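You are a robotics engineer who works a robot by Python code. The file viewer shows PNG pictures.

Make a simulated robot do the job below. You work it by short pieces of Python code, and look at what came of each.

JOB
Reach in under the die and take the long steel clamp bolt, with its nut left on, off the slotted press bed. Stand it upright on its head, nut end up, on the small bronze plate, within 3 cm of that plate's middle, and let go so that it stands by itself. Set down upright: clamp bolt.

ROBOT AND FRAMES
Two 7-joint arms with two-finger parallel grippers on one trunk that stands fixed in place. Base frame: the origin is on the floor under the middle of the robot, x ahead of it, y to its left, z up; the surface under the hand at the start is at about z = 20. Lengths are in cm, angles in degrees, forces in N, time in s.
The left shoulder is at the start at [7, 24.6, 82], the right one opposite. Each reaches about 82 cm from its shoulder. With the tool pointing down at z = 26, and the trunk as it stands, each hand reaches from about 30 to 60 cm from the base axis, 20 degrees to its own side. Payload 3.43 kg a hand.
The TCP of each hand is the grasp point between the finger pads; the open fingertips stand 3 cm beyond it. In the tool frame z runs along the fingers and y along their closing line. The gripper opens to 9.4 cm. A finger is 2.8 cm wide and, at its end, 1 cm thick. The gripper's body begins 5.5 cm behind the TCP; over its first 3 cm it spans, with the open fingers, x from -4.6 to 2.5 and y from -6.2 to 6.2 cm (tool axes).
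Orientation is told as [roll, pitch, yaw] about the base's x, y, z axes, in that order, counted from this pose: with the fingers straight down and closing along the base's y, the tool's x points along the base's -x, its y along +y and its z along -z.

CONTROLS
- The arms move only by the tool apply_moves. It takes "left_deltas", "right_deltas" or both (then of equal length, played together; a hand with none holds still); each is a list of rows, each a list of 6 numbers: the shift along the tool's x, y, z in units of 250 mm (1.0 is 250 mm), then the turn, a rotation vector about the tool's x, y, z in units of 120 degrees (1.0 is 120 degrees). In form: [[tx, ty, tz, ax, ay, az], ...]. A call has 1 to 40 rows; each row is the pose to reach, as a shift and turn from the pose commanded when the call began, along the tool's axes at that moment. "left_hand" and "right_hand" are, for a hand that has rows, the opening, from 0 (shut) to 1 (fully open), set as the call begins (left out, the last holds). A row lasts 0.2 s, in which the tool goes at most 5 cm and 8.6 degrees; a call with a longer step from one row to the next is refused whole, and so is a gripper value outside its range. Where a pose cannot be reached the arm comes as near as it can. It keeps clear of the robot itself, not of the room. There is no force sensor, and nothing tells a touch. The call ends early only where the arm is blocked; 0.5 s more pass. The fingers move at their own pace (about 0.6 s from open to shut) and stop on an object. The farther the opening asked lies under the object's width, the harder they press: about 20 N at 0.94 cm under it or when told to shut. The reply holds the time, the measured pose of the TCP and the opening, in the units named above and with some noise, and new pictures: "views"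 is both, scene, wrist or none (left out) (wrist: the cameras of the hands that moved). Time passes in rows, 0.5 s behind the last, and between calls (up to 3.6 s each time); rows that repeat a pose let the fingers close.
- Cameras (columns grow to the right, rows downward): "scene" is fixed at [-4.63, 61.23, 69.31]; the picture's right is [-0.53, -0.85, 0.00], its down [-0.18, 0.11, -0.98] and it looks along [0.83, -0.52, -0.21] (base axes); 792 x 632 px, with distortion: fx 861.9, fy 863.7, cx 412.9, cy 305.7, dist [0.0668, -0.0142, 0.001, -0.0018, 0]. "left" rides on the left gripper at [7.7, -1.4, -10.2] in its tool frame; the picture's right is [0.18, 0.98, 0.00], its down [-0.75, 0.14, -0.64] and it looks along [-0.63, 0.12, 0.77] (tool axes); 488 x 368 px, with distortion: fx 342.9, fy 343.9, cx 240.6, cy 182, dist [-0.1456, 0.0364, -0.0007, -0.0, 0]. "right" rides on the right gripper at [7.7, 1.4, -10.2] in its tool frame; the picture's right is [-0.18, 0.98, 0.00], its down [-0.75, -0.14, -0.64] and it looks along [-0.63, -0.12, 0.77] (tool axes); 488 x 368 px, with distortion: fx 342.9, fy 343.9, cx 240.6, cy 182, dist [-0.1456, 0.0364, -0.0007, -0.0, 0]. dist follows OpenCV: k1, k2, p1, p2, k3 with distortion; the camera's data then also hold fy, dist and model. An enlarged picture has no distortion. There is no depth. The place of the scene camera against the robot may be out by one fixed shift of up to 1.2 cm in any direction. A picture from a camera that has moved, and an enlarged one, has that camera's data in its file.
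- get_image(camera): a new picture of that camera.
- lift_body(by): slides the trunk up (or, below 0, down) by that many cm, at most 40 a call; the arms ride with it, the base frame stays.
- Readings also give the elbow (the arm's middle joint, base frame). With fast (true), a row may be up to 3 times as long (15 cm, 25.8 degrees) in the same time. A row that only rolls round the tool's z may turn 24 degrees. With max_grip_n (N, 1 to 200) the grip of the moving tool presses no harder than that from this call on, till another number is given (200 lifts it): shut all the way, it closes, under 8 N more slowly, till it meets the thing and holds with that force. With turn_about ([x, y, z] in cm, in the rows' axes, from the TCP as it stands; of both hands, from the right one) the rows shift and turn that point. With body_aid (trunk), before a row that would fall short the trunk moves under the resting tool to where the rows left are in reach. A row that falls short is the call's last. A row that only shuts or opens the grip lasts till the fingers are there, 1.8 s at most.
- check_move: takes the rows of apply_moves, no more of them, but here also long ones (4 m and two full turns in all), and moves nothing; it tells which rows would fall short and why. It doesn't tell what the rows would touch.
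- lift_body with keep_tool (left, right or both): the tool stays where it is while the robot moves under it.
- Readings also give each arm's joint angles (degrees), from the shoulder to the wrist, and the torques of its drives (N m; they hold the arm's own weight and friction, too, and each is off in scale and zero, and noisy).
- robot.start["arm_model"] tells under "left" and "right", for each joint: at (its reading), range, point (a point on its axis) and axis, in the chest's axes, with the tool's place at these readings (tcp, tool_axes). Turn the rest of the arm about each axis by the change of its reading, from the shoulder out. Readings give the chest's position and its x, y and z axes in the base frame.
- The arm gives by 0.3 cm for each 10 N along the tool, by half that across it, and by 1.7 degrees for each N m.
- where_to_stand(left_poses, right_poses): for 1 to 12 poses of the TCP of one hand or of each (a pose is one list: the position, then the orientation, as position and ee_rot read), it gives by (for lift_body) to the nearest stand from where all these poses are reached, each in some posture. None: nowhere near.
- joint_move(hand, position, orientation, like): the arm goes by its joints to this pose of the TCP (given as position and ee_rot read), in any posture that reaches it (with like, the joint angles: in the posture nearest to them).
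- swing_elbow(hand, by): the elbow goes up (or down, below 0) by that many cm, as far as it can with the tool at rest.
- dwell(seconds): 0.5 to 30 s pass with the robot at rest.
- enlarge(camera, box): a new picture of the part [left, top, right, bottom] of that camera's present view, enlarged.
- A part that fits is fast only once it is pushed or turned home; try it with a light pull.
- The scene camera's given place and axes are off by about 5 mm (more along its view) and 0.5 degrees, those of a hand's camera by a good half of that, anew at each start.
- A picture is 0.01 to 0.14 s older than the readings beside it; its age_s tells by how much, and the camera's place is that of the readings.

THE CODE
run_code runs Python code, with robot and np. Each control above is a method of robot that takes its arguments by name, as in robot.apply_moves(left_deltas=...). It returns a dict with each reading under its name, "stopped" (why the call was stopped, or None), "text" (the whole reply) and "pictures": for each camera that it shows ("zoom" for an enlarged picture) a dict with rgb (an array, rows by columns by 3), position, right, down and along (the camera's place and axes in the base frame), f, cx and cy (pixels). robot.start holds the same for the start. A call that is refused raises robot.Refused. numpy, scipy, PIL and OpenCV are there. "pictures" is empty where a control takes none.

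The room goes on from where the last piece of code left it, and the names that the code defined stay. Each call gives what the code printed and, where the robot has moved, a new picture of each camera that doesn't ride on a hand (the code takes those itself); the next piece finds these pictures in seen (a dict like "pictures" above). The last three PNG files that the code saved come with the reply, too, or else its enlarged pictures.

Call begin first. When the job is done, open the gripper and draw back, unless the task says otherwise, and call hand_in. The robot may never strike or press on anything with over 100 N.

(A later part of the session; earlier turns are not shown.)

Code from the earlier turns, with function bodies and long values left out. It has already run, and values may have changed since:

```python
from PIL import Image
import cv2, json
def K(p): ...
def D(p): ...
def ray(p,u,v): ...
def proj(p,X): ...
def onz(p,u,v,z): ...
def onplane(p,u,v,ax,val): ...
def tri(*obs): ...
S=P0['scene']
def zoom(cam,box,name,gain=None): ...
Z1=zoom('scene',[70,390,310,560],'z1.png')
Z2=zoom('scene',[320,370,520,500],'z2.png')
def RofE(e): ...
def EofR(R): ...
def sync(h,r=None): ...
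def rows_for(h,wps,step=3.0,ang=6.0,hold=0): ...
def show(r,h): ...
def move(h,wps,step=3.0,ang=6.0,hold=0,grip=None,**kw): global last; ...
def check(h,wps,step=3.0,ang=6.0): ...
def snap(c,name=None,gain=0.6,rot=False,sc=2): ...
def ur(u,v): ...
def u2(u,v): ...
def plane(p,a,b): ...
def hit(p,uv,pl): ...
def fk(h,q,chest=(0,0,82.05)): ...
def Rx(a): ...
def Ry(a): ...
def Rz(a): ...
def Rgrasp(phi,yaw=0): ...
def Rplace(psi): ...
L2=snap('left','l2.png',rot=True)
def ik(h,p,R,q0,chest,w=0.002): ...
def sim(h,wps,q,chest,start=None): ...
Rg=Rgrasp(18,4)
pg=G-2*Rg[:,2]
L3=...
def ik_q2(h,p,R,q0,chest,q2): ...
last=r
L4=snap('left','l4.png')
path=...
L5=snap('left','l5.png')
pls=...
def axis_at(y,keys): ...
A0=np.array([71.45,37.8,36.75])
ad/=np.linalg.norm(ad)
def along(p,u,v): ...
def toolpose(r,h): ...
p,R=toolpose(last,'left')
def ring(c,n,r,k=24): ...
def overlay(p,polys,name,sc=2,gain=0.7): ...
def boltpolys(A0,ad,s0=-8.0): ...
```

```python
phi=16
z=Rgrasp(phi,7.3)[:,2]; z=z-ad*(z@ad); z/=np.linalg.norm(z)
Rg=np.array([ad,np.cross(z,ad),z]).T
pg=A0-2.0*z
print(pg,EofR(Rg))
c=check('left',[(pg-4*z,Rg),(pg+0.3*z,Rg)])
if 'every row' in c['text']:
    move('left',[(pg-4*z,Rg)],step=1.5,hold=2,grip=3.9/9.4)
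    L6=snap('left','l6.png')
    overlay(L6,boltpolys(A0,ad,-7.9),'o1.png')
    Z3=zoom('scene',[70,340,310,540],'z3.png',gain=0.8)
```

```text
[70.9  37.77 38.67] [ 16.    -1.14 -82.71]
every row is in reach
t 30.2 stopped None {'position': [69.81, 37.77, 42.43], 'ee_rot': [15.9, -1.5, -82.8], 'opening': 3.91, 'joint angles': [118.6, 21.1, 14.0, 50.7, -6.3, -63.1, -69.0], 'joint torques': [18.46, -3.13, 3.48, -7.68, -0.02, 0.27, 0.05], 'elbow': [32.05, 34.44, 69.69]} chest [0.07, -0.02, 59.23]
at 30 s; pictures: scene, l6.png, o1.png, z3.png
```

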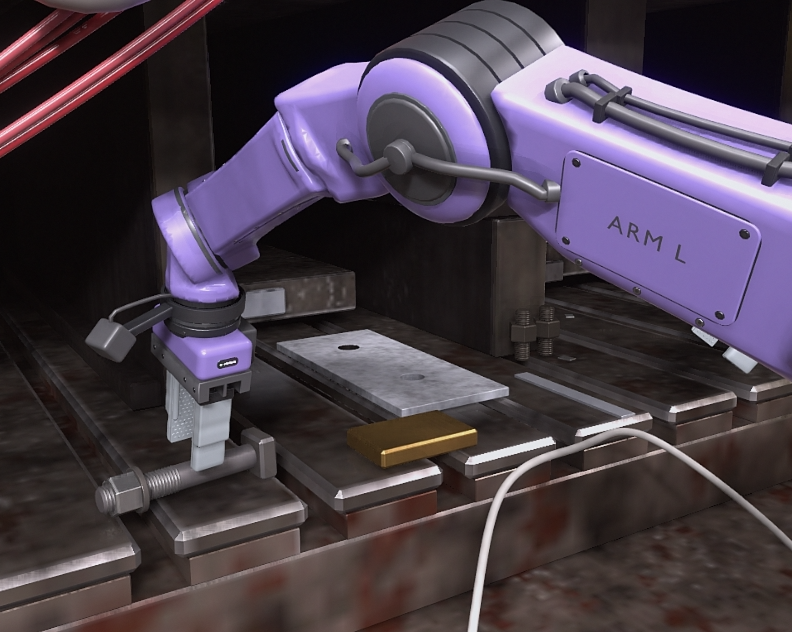

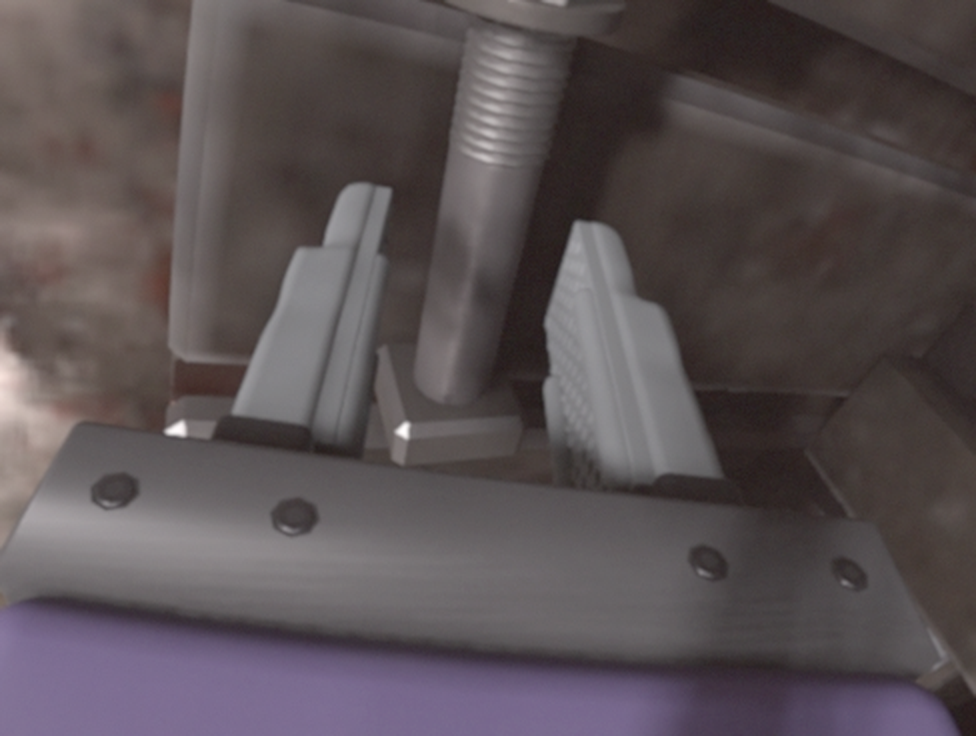

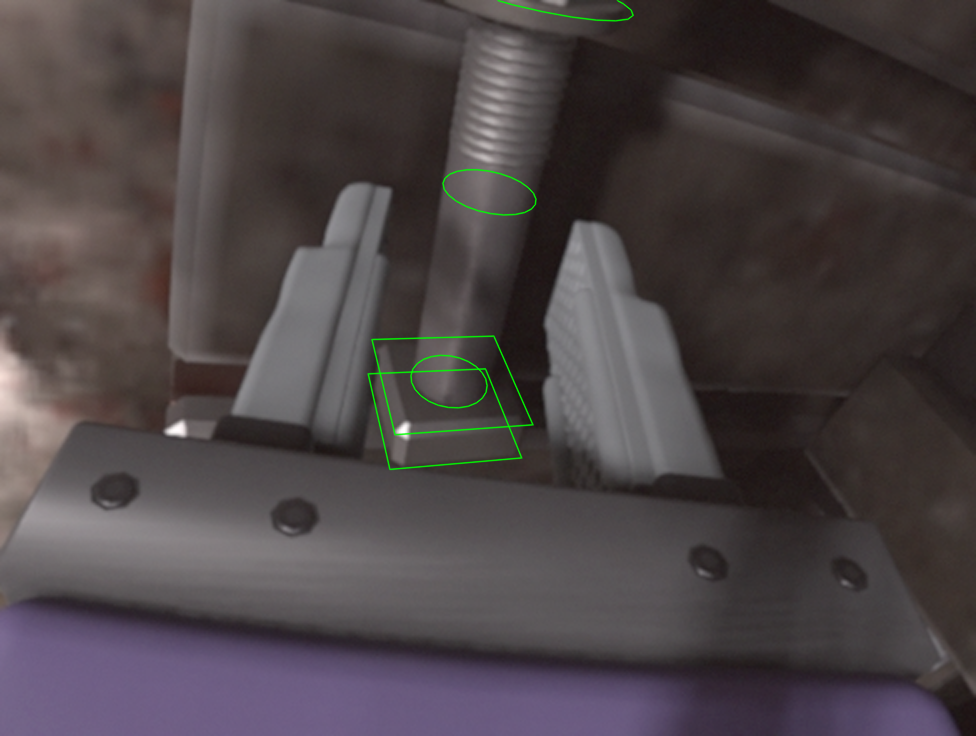

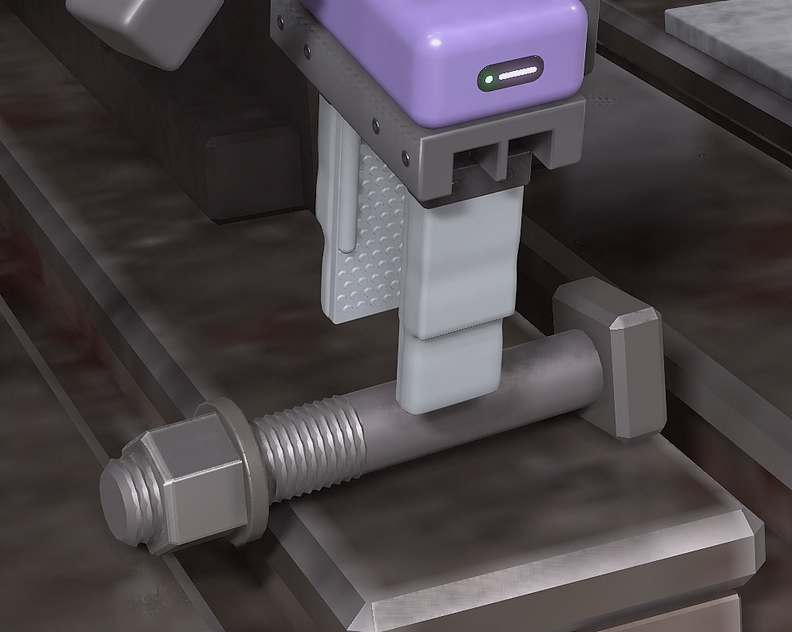

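```python
move('left',[(pg,Rg)],step=0.8,hold=2)
L7=snap('left','l7.png')
Z4=zoom('scene',[90,390,290,540],'z4.png',gain=0.7)
ZR=zoom('right',[290,130,400,215],'zr.png',gain=0.7)
Image.open('zr.png').rotate(180).resize((976,736)).save('zr.png')
```

```text
t 32.0 stopped None {'position': [70.82, 37.83, 38.75], 'ee_rot': [15.9, -1.4, -82.8], 'opening': 3.91, 'joint angles': [111.4, 20.2, 15.3, 44.5, -5.7, -61.9, -70.7], 'joint torques': [17.57, -1.63, 2.34, -5.89, 0.03, 0.3, -0.01], 'elbow': [33.57, 34.15, 66.58]} chest [0.04, -0.03, 59.23]
at 32 s; pictures: scene, l7.png, z4.png, zr.png
```

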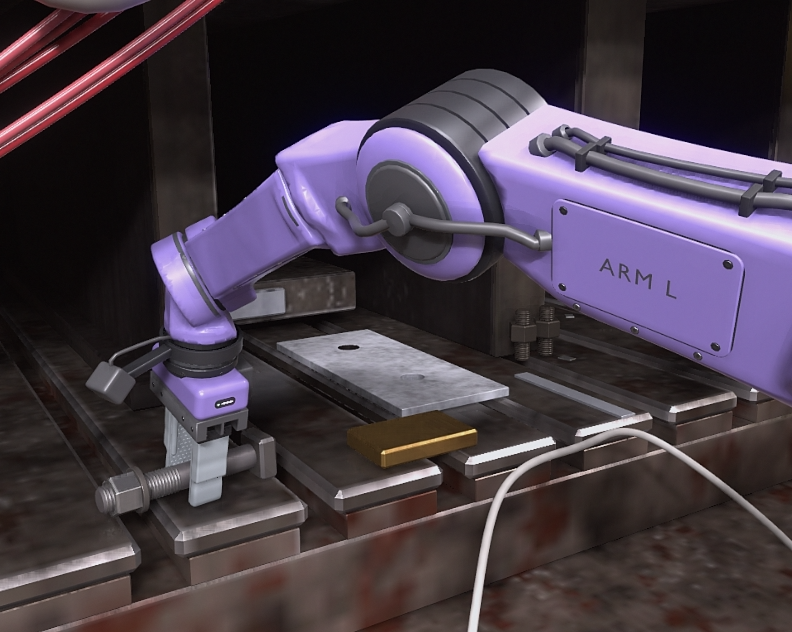

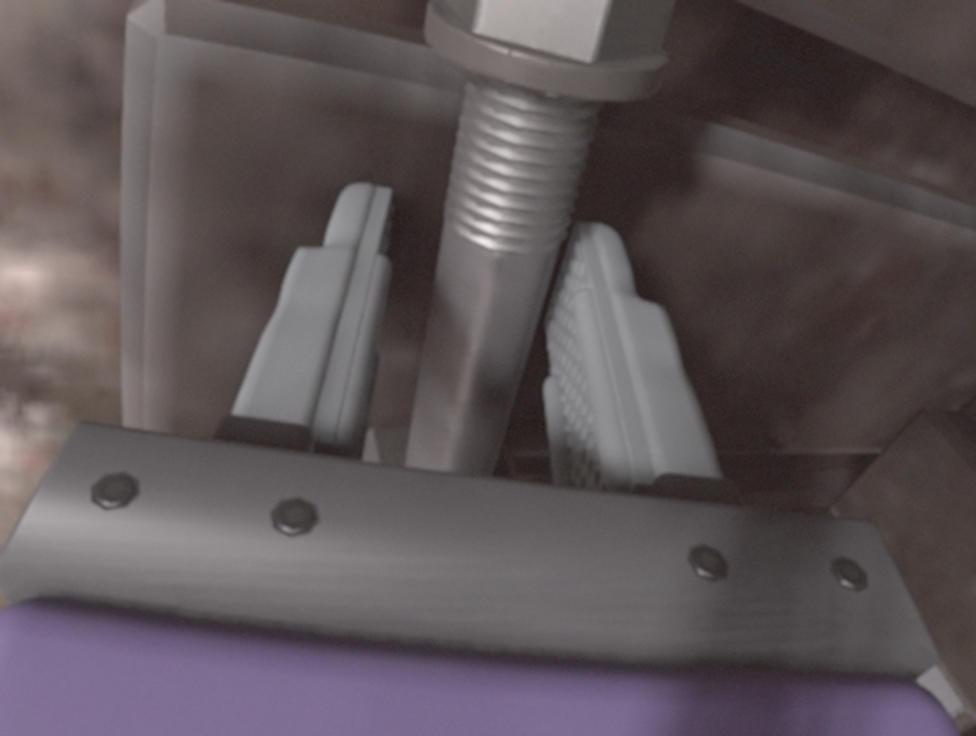

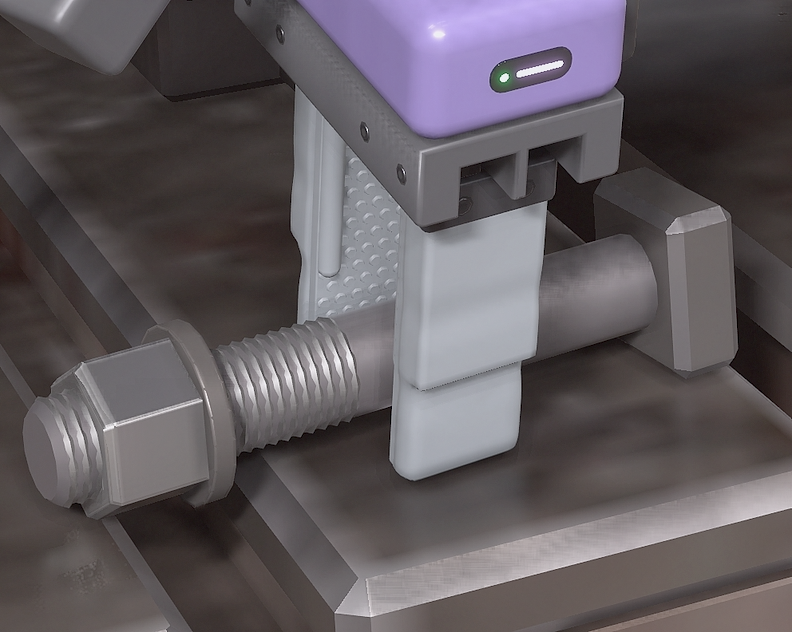

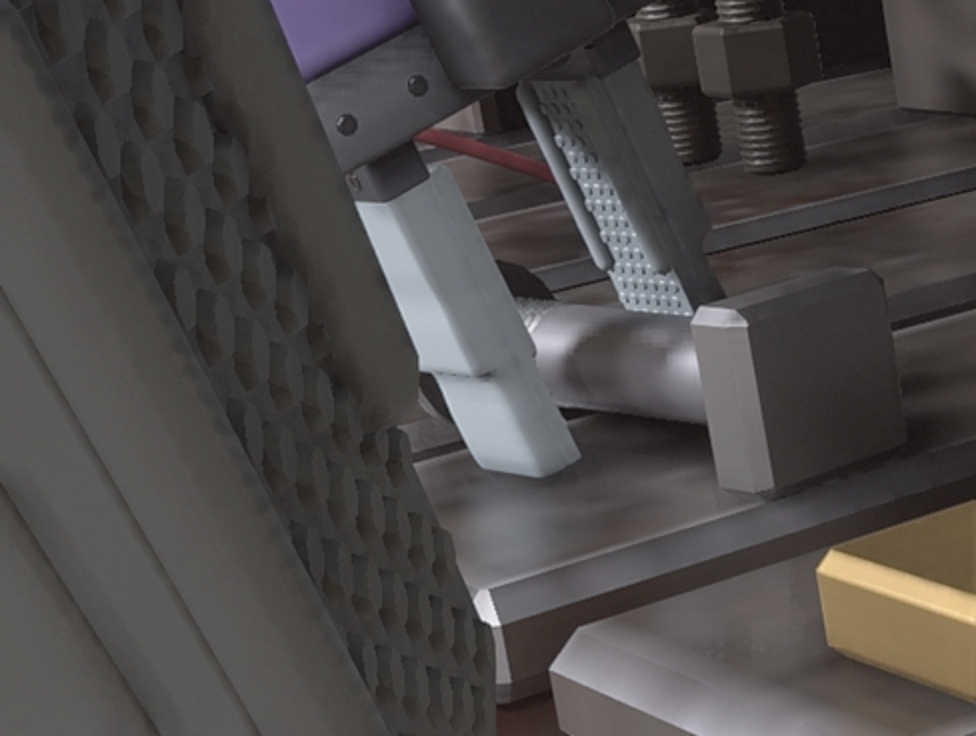

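```python
pg2=pg+0.22*Rg[:,1]+0.15*z
move('left',[(pg2,Rg)],step=0.8,hold=1)
move('left',[(pg2,Rg)],hold=5,grip=0.0)
L8=snap('left','l8.png')
Z5=zoom('scene',[90,390,290,540],'z5.png',gain=0.7)
```

```text
t 32.7 stopped None {'position': [70.98, 37.73, 38.76], 'ee_rot': [15.6, -1.4, -82.7], 'opening': 4.03, 'joint angles': [110.3, 19.9, 15.8, 42.5, -5.1, -63.3, -70.6], 'joint torques': [17.11, -2.05, 2.66, -7.63, -0.12, 0.76, -0.02], 'elbow': [33.65, 33.65, 65.86]} chest [-0.12, -0.06, 59.17]
t 34.2 stopped None {'position': [71.12, 37.68, 38.69], 'ee_rot': [15.9, -1.6, -82.7], 'opening': 2.37, 'joint angles': [110.2, 20.0, 15.8, 42.5, -5.1, -62.9, -70.7], 'joint torques': [16.63, -1.6, 2.19, -6.16, -0.04, 0.18, -0.08], 'elbow': [33.87, 33.79, 66.07]} chest [-0.1, -0.06, 59.17]
at 34 s; pictures: scene, l8.png, z5.png
```

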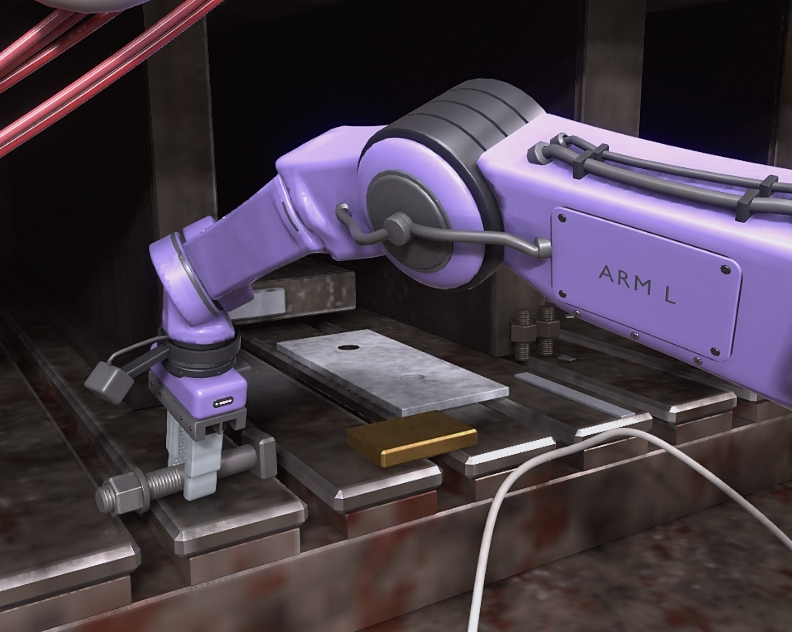

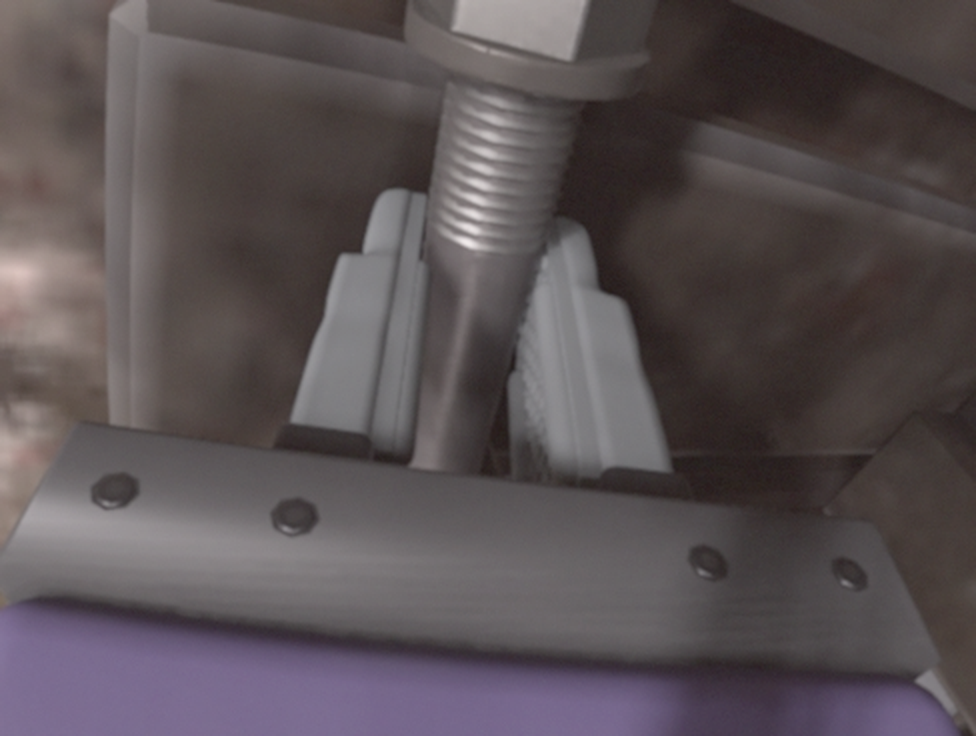

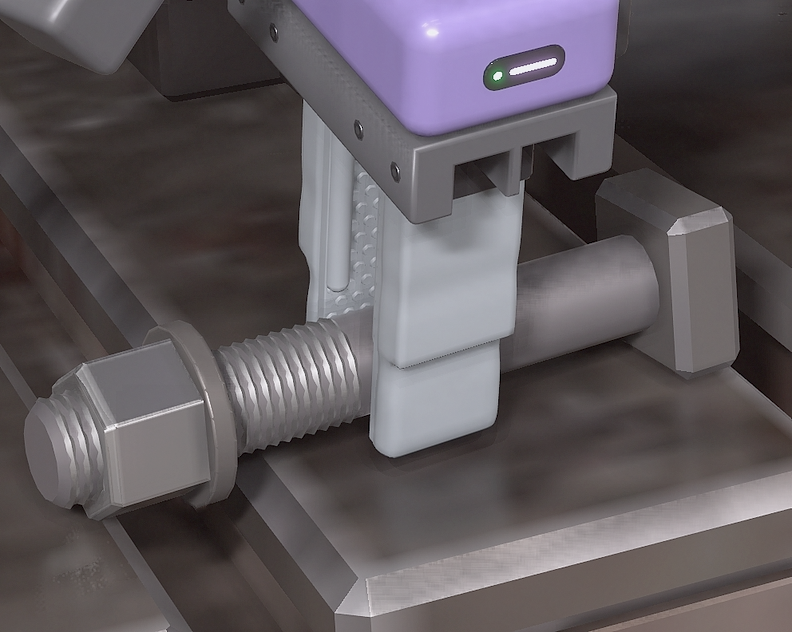

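```python
move('left',[(pg2+[-0.3,0,2.5],Rg)],step=0.5,hold=3)
L9=snap('left','l9.png')
Z6=zoom('scene',[90,370,290,520],'z6.png',gain=0.7)
```

```text
t 37.0 stopped None {'position': [70.84, 37.76, 40.88], 'ee_rot': [15.8, -1.2, -82.7], 'opening': 2.37, 'joint angles': [113.8, 20.1, 15.1, 44.7, -5.2, -64.4, -69.7], 'joint torques': [24.1, -3.11, 3.65, -10.08, -0.05, 0.54, 0.06], 'elbow': [33.08, 33.65, 67.62]} chest [-0.02, 0.01, 59.13]
at 37 s; pictures: scene, l9.png, z6.png
```

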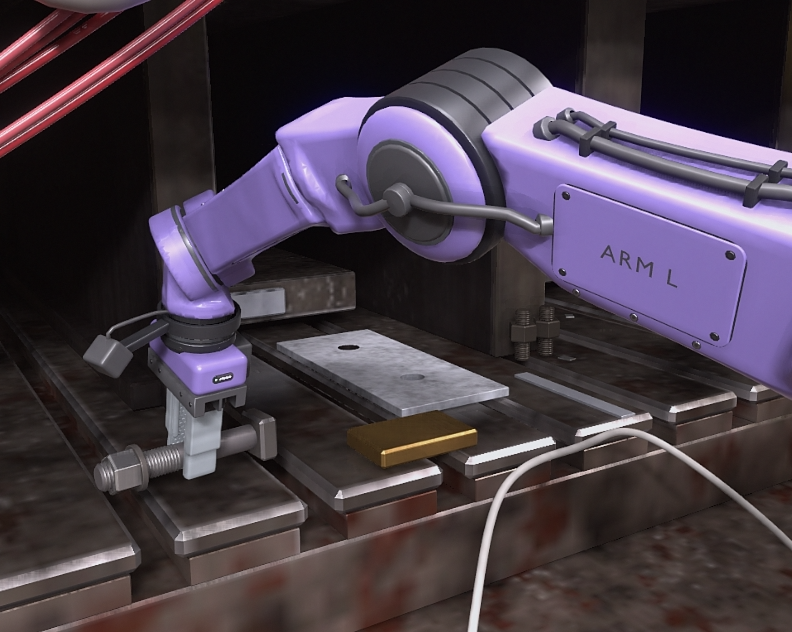

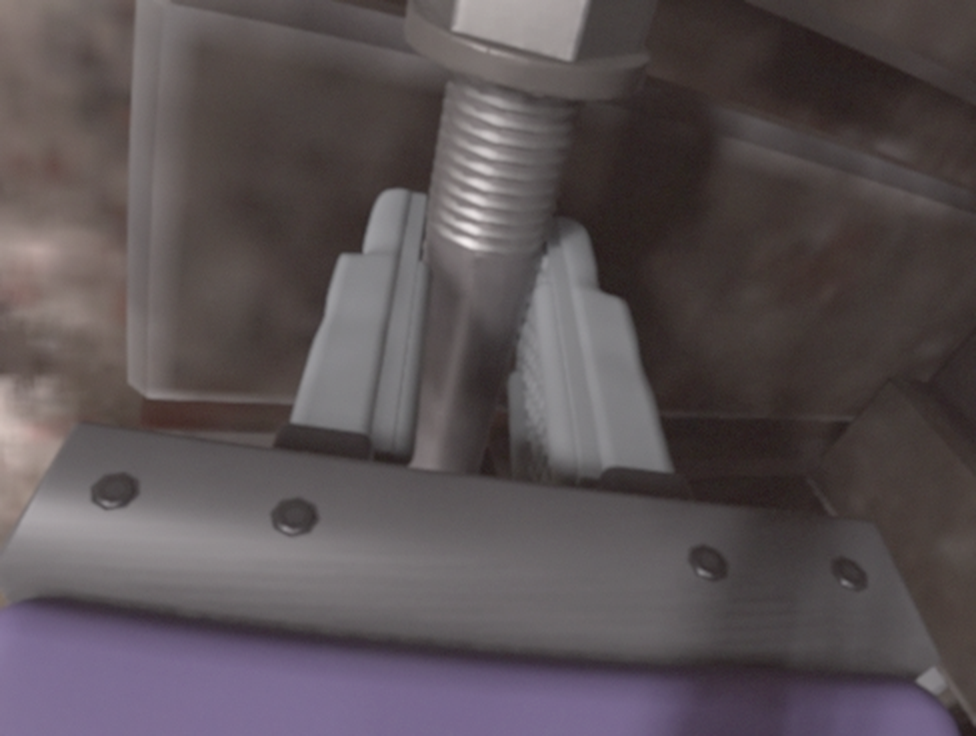

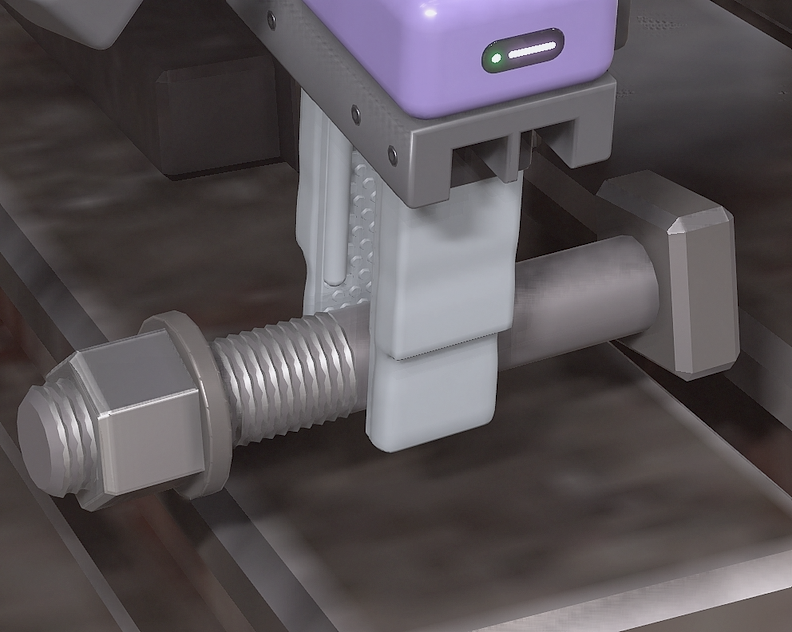

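```python
def W(B,R): return (np.array(B,float)-2*R[:,2],R)
p1=[W([70,36.5,43],Rg),W([69,30,46],Rx(40)@Rgrasp(38,0))]
p2=[W([70,21,48],Rplace(15)),W([70.8,14,47.5],Rplace(0))]
c=check('left',p1+p2+[W([70.8,14,44.3],Rplace(0))],step=2.5,ang=5)
if 'every row' in c['text']:
    move('left',p1,step=1.2,ang=3,hold=1)
    L10=snap('left','l10.png')
```

```text
every row is in reach
t 42.2 stopped None {'position': [67.82, 29.05, 47.1], 'ee_rot': [37.8, 39.8, -90.3], 'opening': 2.37, 'joint angles': [137.3, -8.6, 0.3, 87.4, -64.9, -36.1, -26.4], 'joint torques': [20.39, 0.59, -2.92, -10.08, -1.28, -0.63, 0.05], 'elbow': [28.87, 20.26, 78.25]} chest [0.12, -0.02, 59.07]
at 42 s; pictures: scene, l10.png
```

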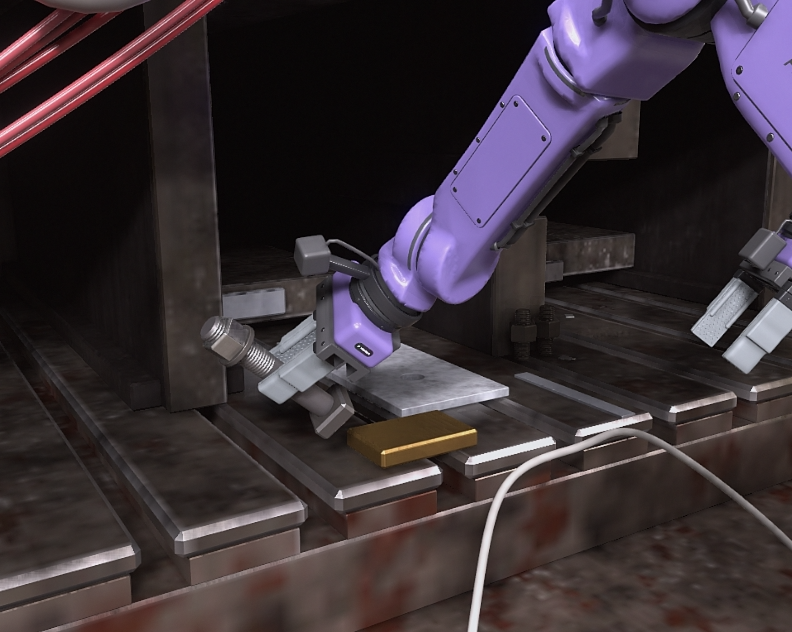

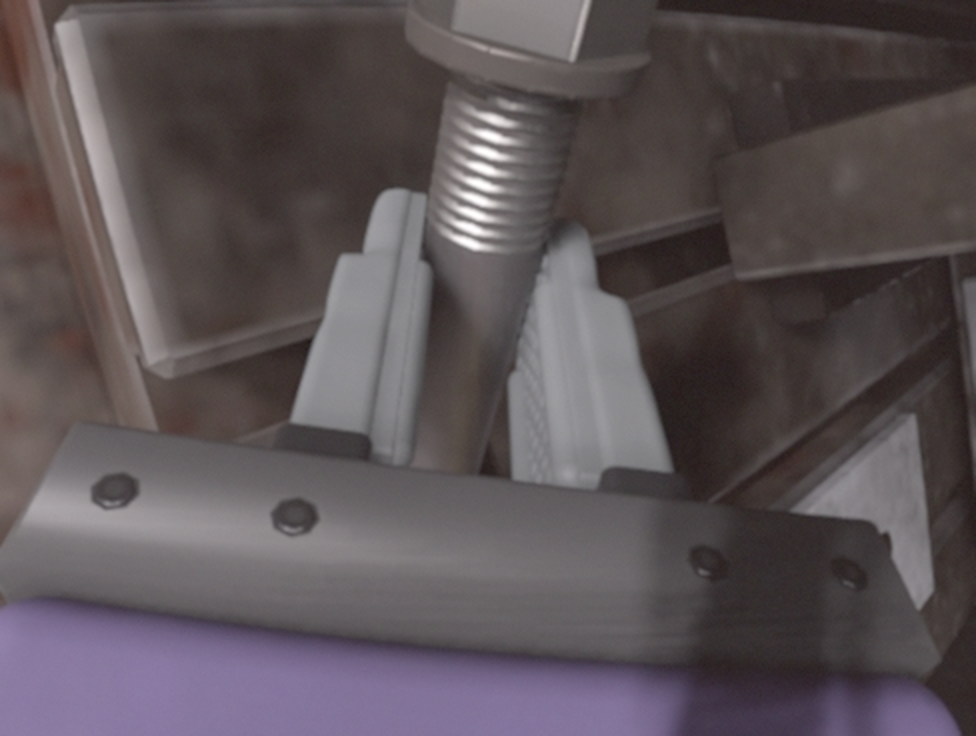

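```python
c=check('left',p2+[W([70.8,14,44.3],Rplace(0))],step=2.5,ang=5)
if 'every row' in c['text']:
    move('left',p2,step=1.2,ang=3,hold=2)
    L11=snap('left','l11.png')
    R8=snap('right','r8.png',rot=True)
    Z7=zoom('scene',[300,260,520,480],'z7.png',gain=0.7)
```

```text
every row is in reach
t 48.1 stopped None {'position': [68.88, 14.03, 47.38], 'ee_rot': [73.9, 89.5, -105.9], 'opening': 2.37, 'joint angles': [129.0, -8.8, 10.4, 97.7, -144.7, -71.4, 9.8], 'joint torques': [20.64, 2.29, 0.19, -8.88, -0.54, -1.63, 0.04], 'elbow': [30.86, 19.63, 74.57]} chest [0.12, -0.03, 59.1]
at 48 s; pictures: scene, l11.png, r8.png, z7.png
```

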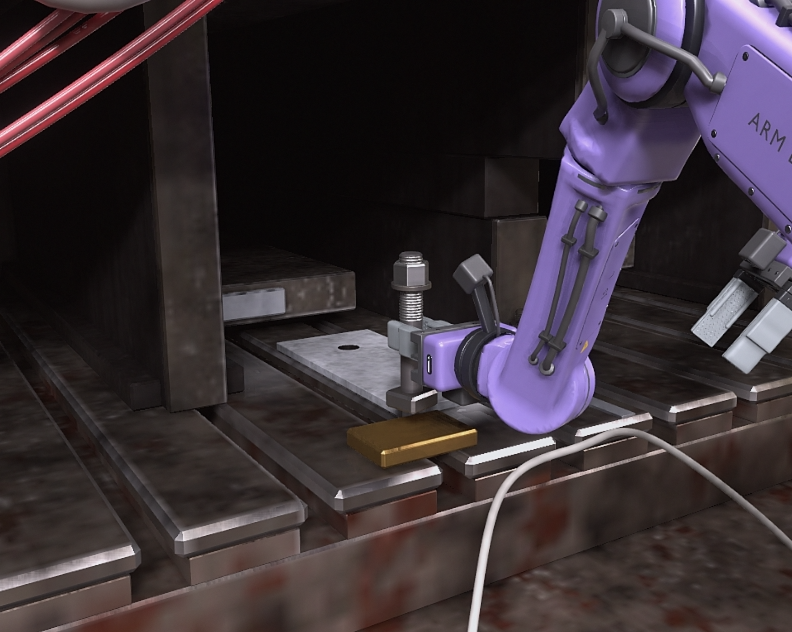

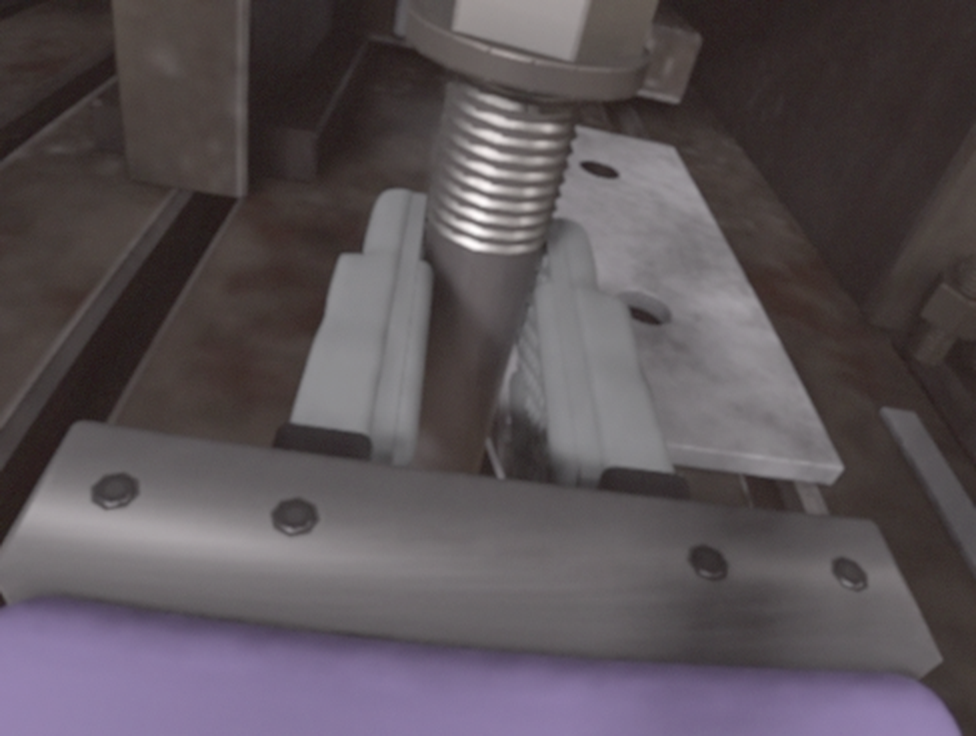

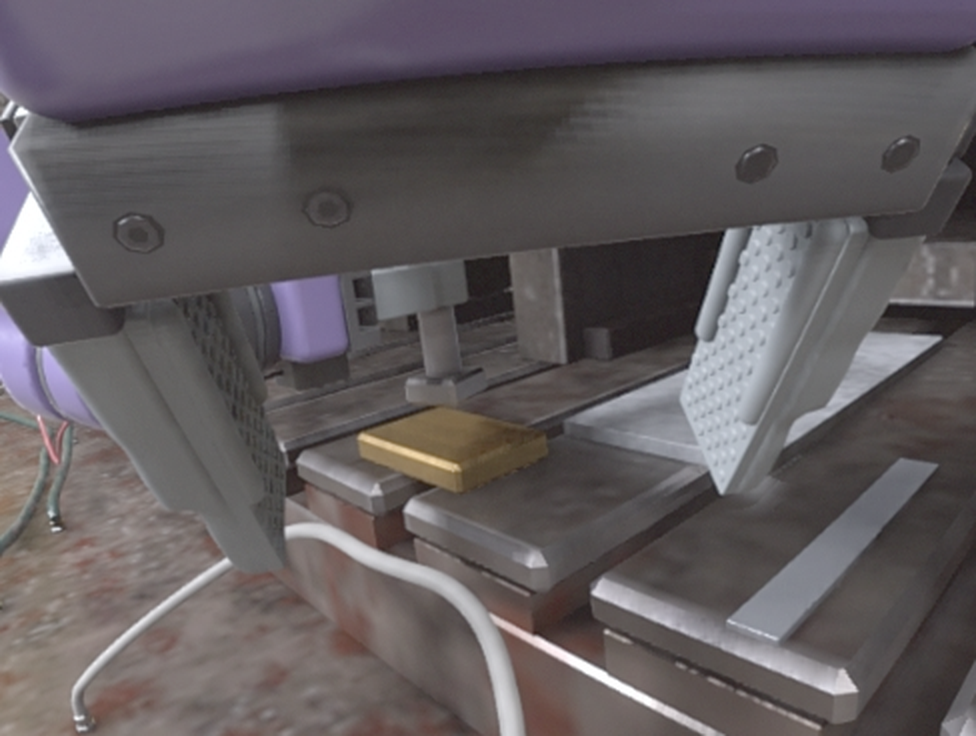

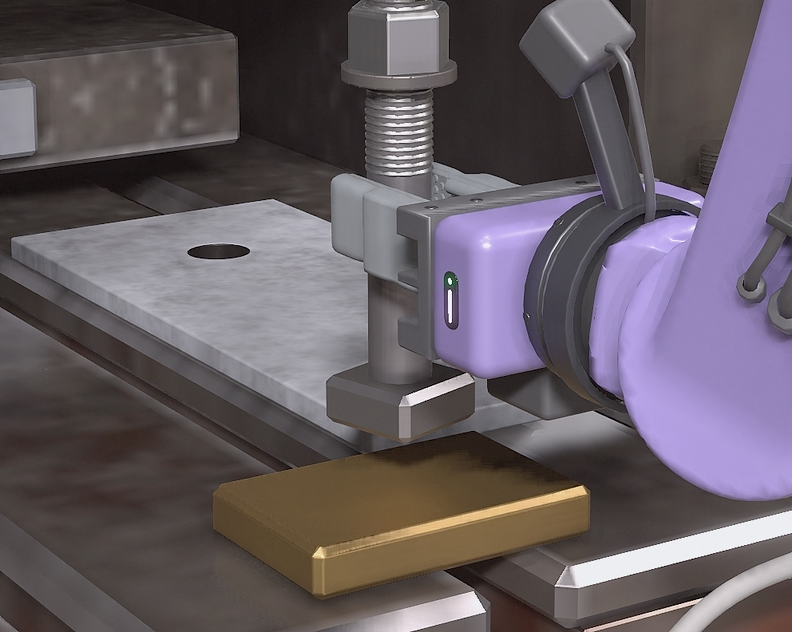

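```python
wp=[([56,-13,50],RofE([0,-53,60]))]
c=check('right',wp)
if 'every row' in c['text']:
    move('right',wp,hold=2)
R9=snap('right','r9.png',rot=True)
ZR2=zoom('right',[160,20,360,200],'zr.png',gain=0.7)
Image.open('zr.png').rotate(180).resize((976,736),Image.LANCZOS).save('zr.png')
Z8=zoom('scene',[290,240,540,480],'z8.png',gain=0.7)
```

```text
every row is in reach
t 49.8 stopped None {'position': [56.04, -13.05, 49.92], 'ee_rot': [-0.1, -53.4, 60.3], 'opening': 9.42, 'joint angles': [149.7, 26.5, 14.3, 108.5, 51.5, -30.7, -96.1], 'joint torques': [13.28, -3.75, 7.54, -5.54, 0.24, -0.04, -0.03], 'elbow': [23.02, -36.98, 80.33]} chest [0.12, -0.03, 59.1]
at 50 s; pictures: scene, r9.png, zr.png, z8.png
```

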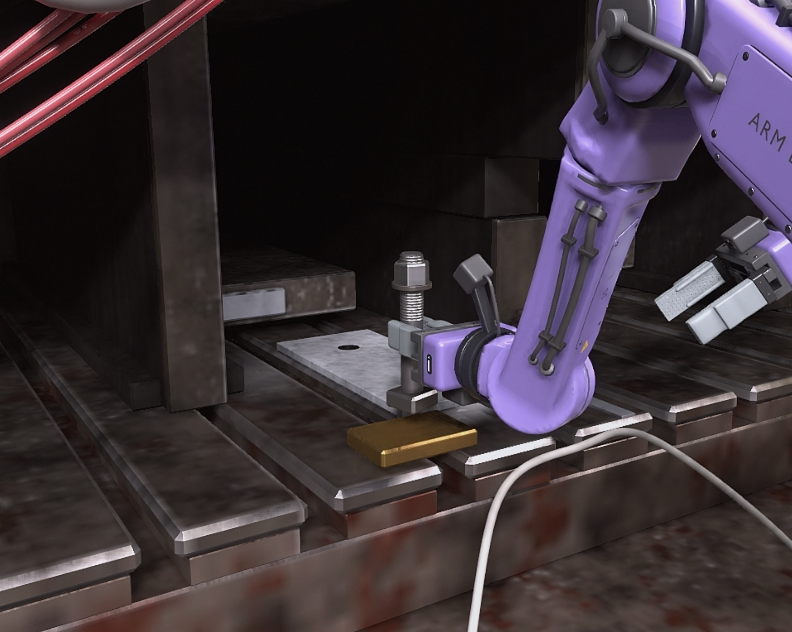

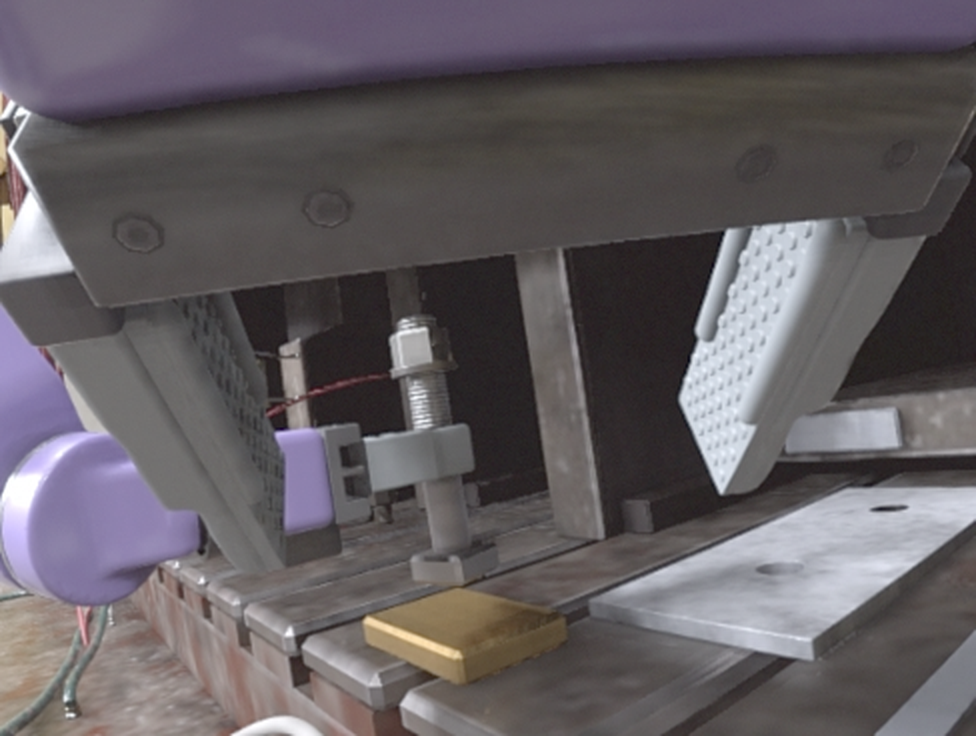

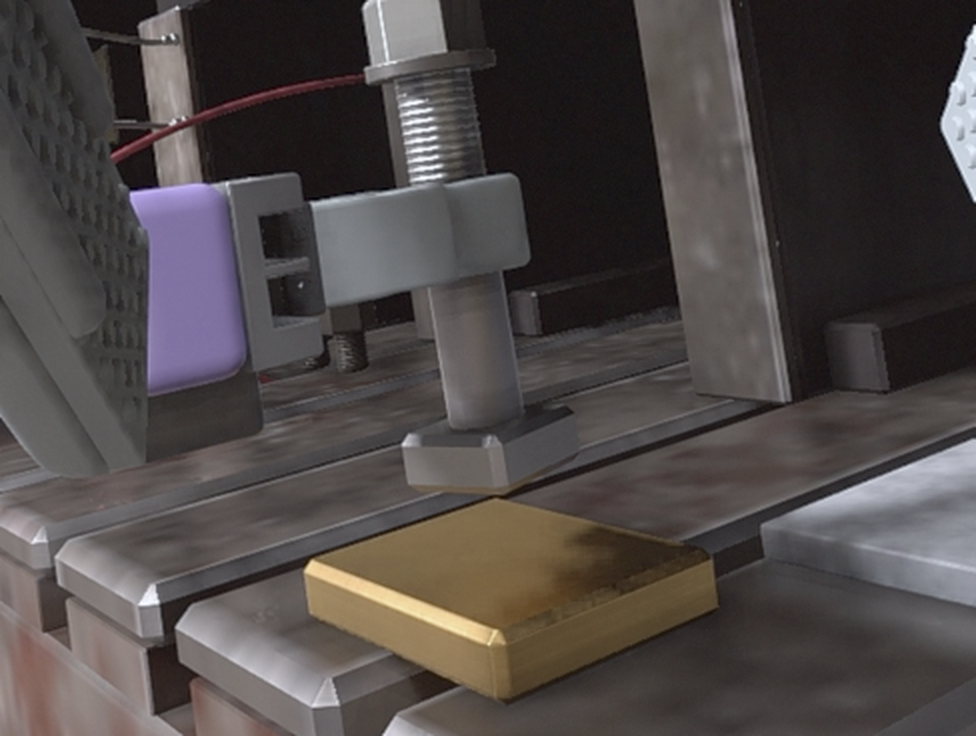

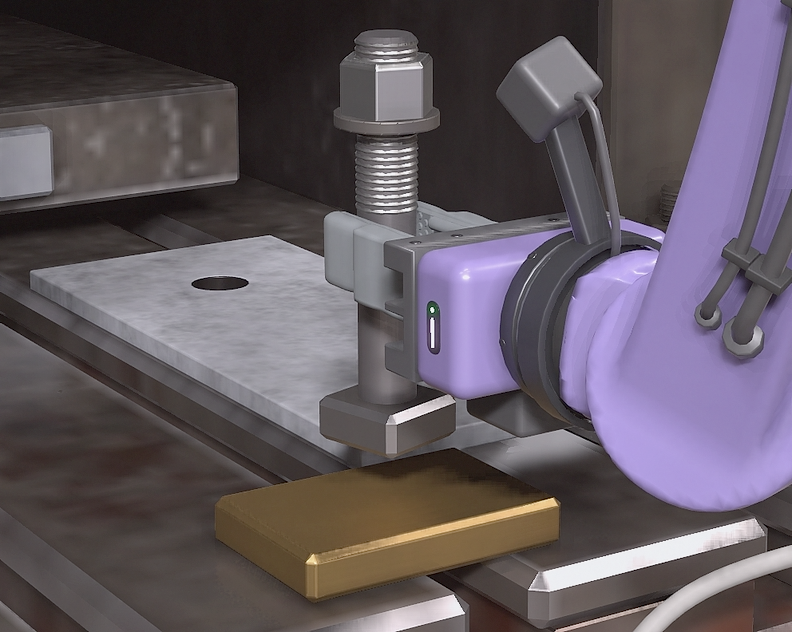

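```python
print(ZR2['rgb'].shape)
def uz(u,v,p=None):
    H,Wd=(p or ZR2)['rgb'].shape[:2]; return ((976-u)*Wd/976-0.5,(736-v)*H/736-0.5)
pa=plane(Z8,(386.5,40),(388,395)); pb=plane(ZR2,uz(429,66),uz(486,415))
d=np.cross(pa[1],pb[1]);d*=np.sign(d[2])/np.linalg.norm(d);print('axis',d*57.3)
def at_z(z):
    return np.linalg.solve(np.array([pa[1],pb[1],[0,0,1.]]),np.array([pa[1]@pa[0],pb[1]@pb[0],z]))
print(at_z(40),at_z(55))
# compare post verticality in both views
for p,a,b in [(ZR2,uz(735,10),uz(790,395)),(S,u2(415,65),u2(452,800))]:
    print('post lean',np.degrees(plane(p,a,b)[1][2]))
print('bolt lean',np.degrees(pa[1][2]),np.degrees(pb[1][2]))
cs=[tri((Z8,222,496),(ZR2,*uz(497,498))),tri((Z8,313,554),(ZR2,*uz(313,560))),tri((Z8,555,498),(ZR2,*uz(497,630))),tri((Z8,455,449),(ZR2,*uz(705,549)))]
print(cs,np.mean([c[0] for c in cs],0))
print('head top near corner',tri((Z8,450,395),(ZR2,*uz(490,434))),'bottom',tri((Z8,450,437),(ZR2,*uz(500,495))))
print('head top left corner',tri((Z8,391,416),(ZR2,*uz(408,434))),'bottom',tri((Z8,392,458),(ZR2,*uz(418,492))))
print('tip',tri((Z8,386.5,36),(R9,*ur(416,316))))
p,R=toolpose(last,'left');print(p,R)
```

```text
(372, 488, 3)
axis [-0.67  0.68 57.29]
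[70.92 13.72 40.  ] [70.74 13.9  55.  ]
post lean 0.8360019481665403
post lean 0.02397584846355816
bolt lean -0.22277668582290705 -0.9239581591848753
[(array([74.34, 19.73, 36.89]), [0.31, 0.31]), (array([66.96, 19.74, 36.86]), [0.33, 0.33]), (array([66.87,  8.31, 36.9 ]), [0.33, 0.33]), (array([74.26,  8.26, 36.84]), [0.32, 0.32])] [70.61 14.01 36.88]
head top near corner (array([69.57, 11.66, 41.16]), [0.32, 0.32]) bottom (array([69.6 , 11.65, 39.34]), [0.31, 0.31])
head top left corner (array([68.68, 15.07, 41.09]), [0.31, 0.31]) bottom (array([68.71, 15.01, 39.29]), [0.28, 0.28])
tip (array([70.76, 13.85, 55.95]), [0.28, 0.28])
[68.88 14.03 47.38] [[ 0.    0.    1.  ]
 [ 0.01 -1.    0.  ]
 [ 1.    0.01 -0.  ]]
at 50 s; pictures: none, as the robot has not moved
```

```python
Rp=Ry(0.4)@Rplace(0)
move('left',[W([70.55,14.2,45.5],Rp)],step=0.5,hold=2)
ZR3=zoom('right',[200,20,320,110],'zr.png',gain=0.7)
Image.open('zr.png').rotate(180).resize((976,736),Image.LANCZOS).save('zr.png')
Z9=zoom('scene',[340,360,490,480],'z9.png',gain=0.7)
```

```text
t 51.4 stopped None {'position': [68.52, 14.26, 45.5], 'ee_rot': [43.8, 89.5, -136.1], 'opening': 2.37, 'joint angles': [126.3, -8.8, 9.9, 97.3, -144.7, -73.8, 11.2], 'joint torques': [20.15, 2.89, 0.18, -8.67, -0.5, -1.73, 0.04], 'elbow': [31.72, 19.7, 73.38]} chest [0.12, -0.03, 59.1]
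at 51 s; pictures: scene, zr.png, z9.png
```

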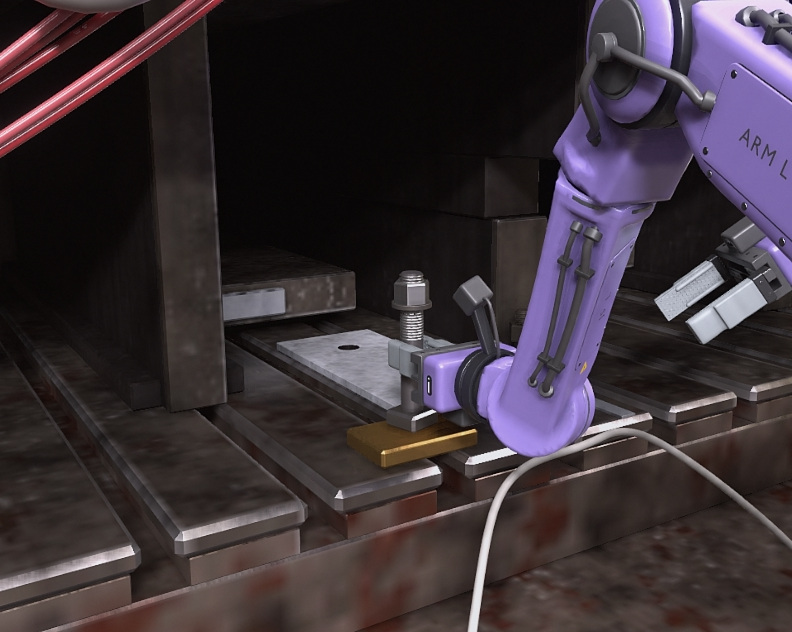

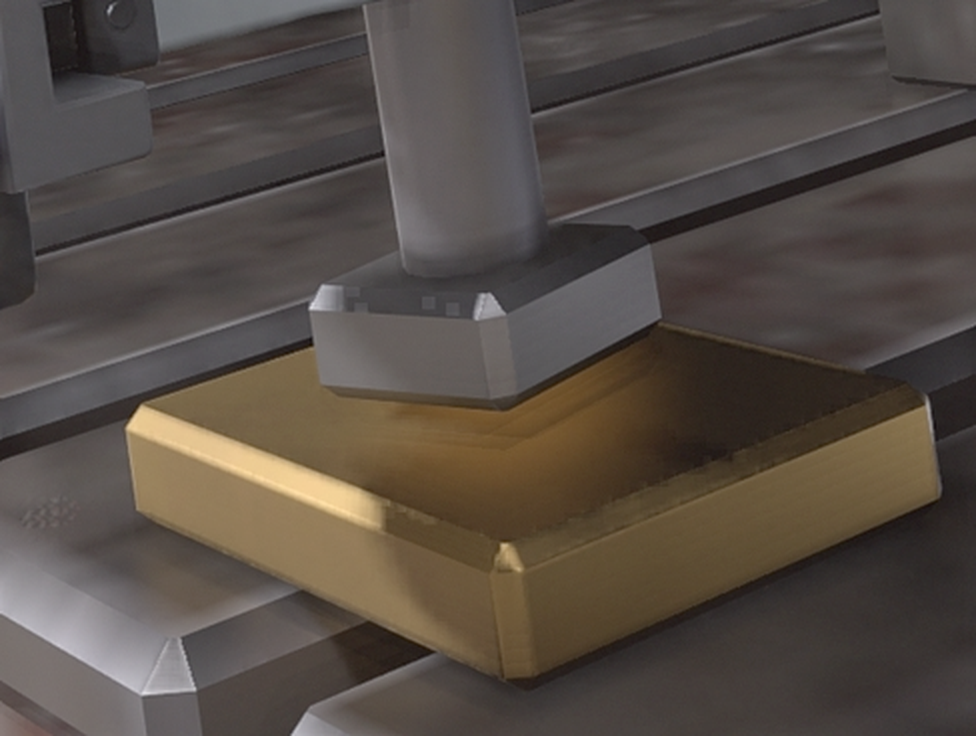

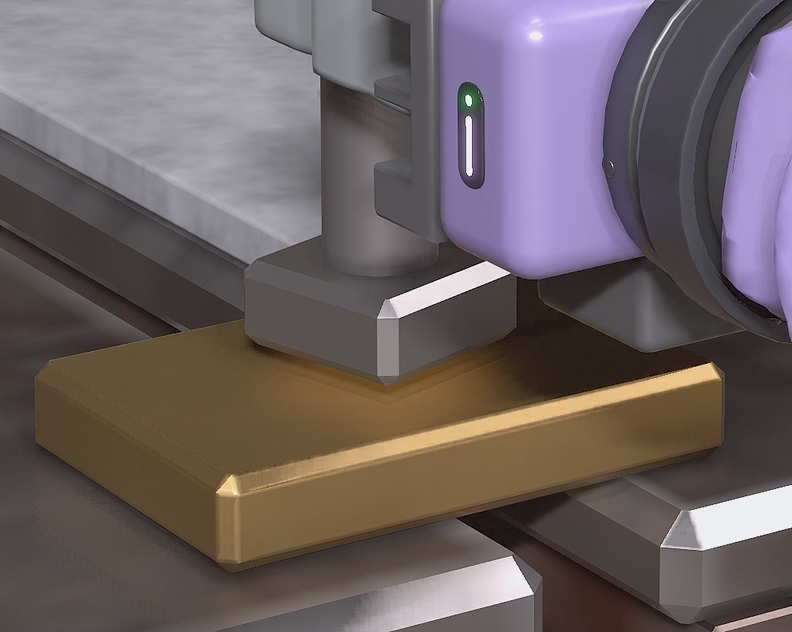

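```python
for zc in (45.2,45.0,44.85,44.7,44.55,44.4):
    r=move('left',[W([70.55,14.2,zc],Rp)],step=0.5,hold=1)
    if r['left_joint torques'][5]>-0.8: break
print(zc)
ZR3=zoom('right',[200,20,320,110],'zr.png',gain=0.7)
Image.open('zr.png').rotate(180).resize((976,736),Image.LANCZOS).save('zr.png')
Z9=zoom('scene',[310,260,530,480],'z9.png',gain=0.7)
L12=snap('left','l12.png')
```

```text
t 52.2 stopped None {'position': [68.48, 14.16, 45.19], 'ee_rot': [40.1, 89.4, -139.7], 'opening': 2.37, 'joint angles': [125.8, -8.9, 9.9, 97.0, -144.6, -74.1, 11.3], 'joint torques': [20.34, 2.03, 0.59, -8.9, -0.36, -1.74, 0.02], 'elbow': [31.7, 19.49, 73.52]} chest [0.12, -0.03, 59.1]
t 52.7 stopped None {'position': [68.69, 14.26, 45.2], 'ee_rot': [41.1, 89.5, -138.8], 'opening': 2.37, 'joint angles': [125.5, -8.9, 9.8, 96.9, -144.6, -74.1, 11.3], 'joint torques': [19.71, 2.15, 0.3, -8.65, -0.41, -1.61, 0.04], 'elbow': [32.02, 19.49, 73.33]} chest [0.12, -0.03, 59.1]
t 53.2 stopped None {'position': [68.67, 14.26, 45.2], 'ee_rot': [54.0, 89.6, -125.8], 'opening': 2.37, 'joint angles': [125.4, -9.0, 9.8, 96.8, -144.6, -74.3, 11.4], 'joint torques': [17.16, 3.11, -0.09, -6.49, -0.12, -1.04, 0.03], 'elbow': [31.95, 19.48, 73.16]} chest [0.09, -0.04, 59.11]
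t 53.7 stopped None {'position': [68.69, 14.24, 45.19], 'ee_rot': [33.8, 89.7, -146.1], 'opening': 2.37, 'joint angles': [125.3, -9.0, 9.7, 96.7, -144.5, -74.2, 11.3], 'joint torques': [14.68, 1.86, -0.02, -5.09, 0.16, -0.38, 0.06], 'elbow': [32.06, 19.79, 73.1]} chest [0.07, -0.02, 59.08]
44.7
at 54 s; pictures: scene, zr.png, z9.png, l12.png
```

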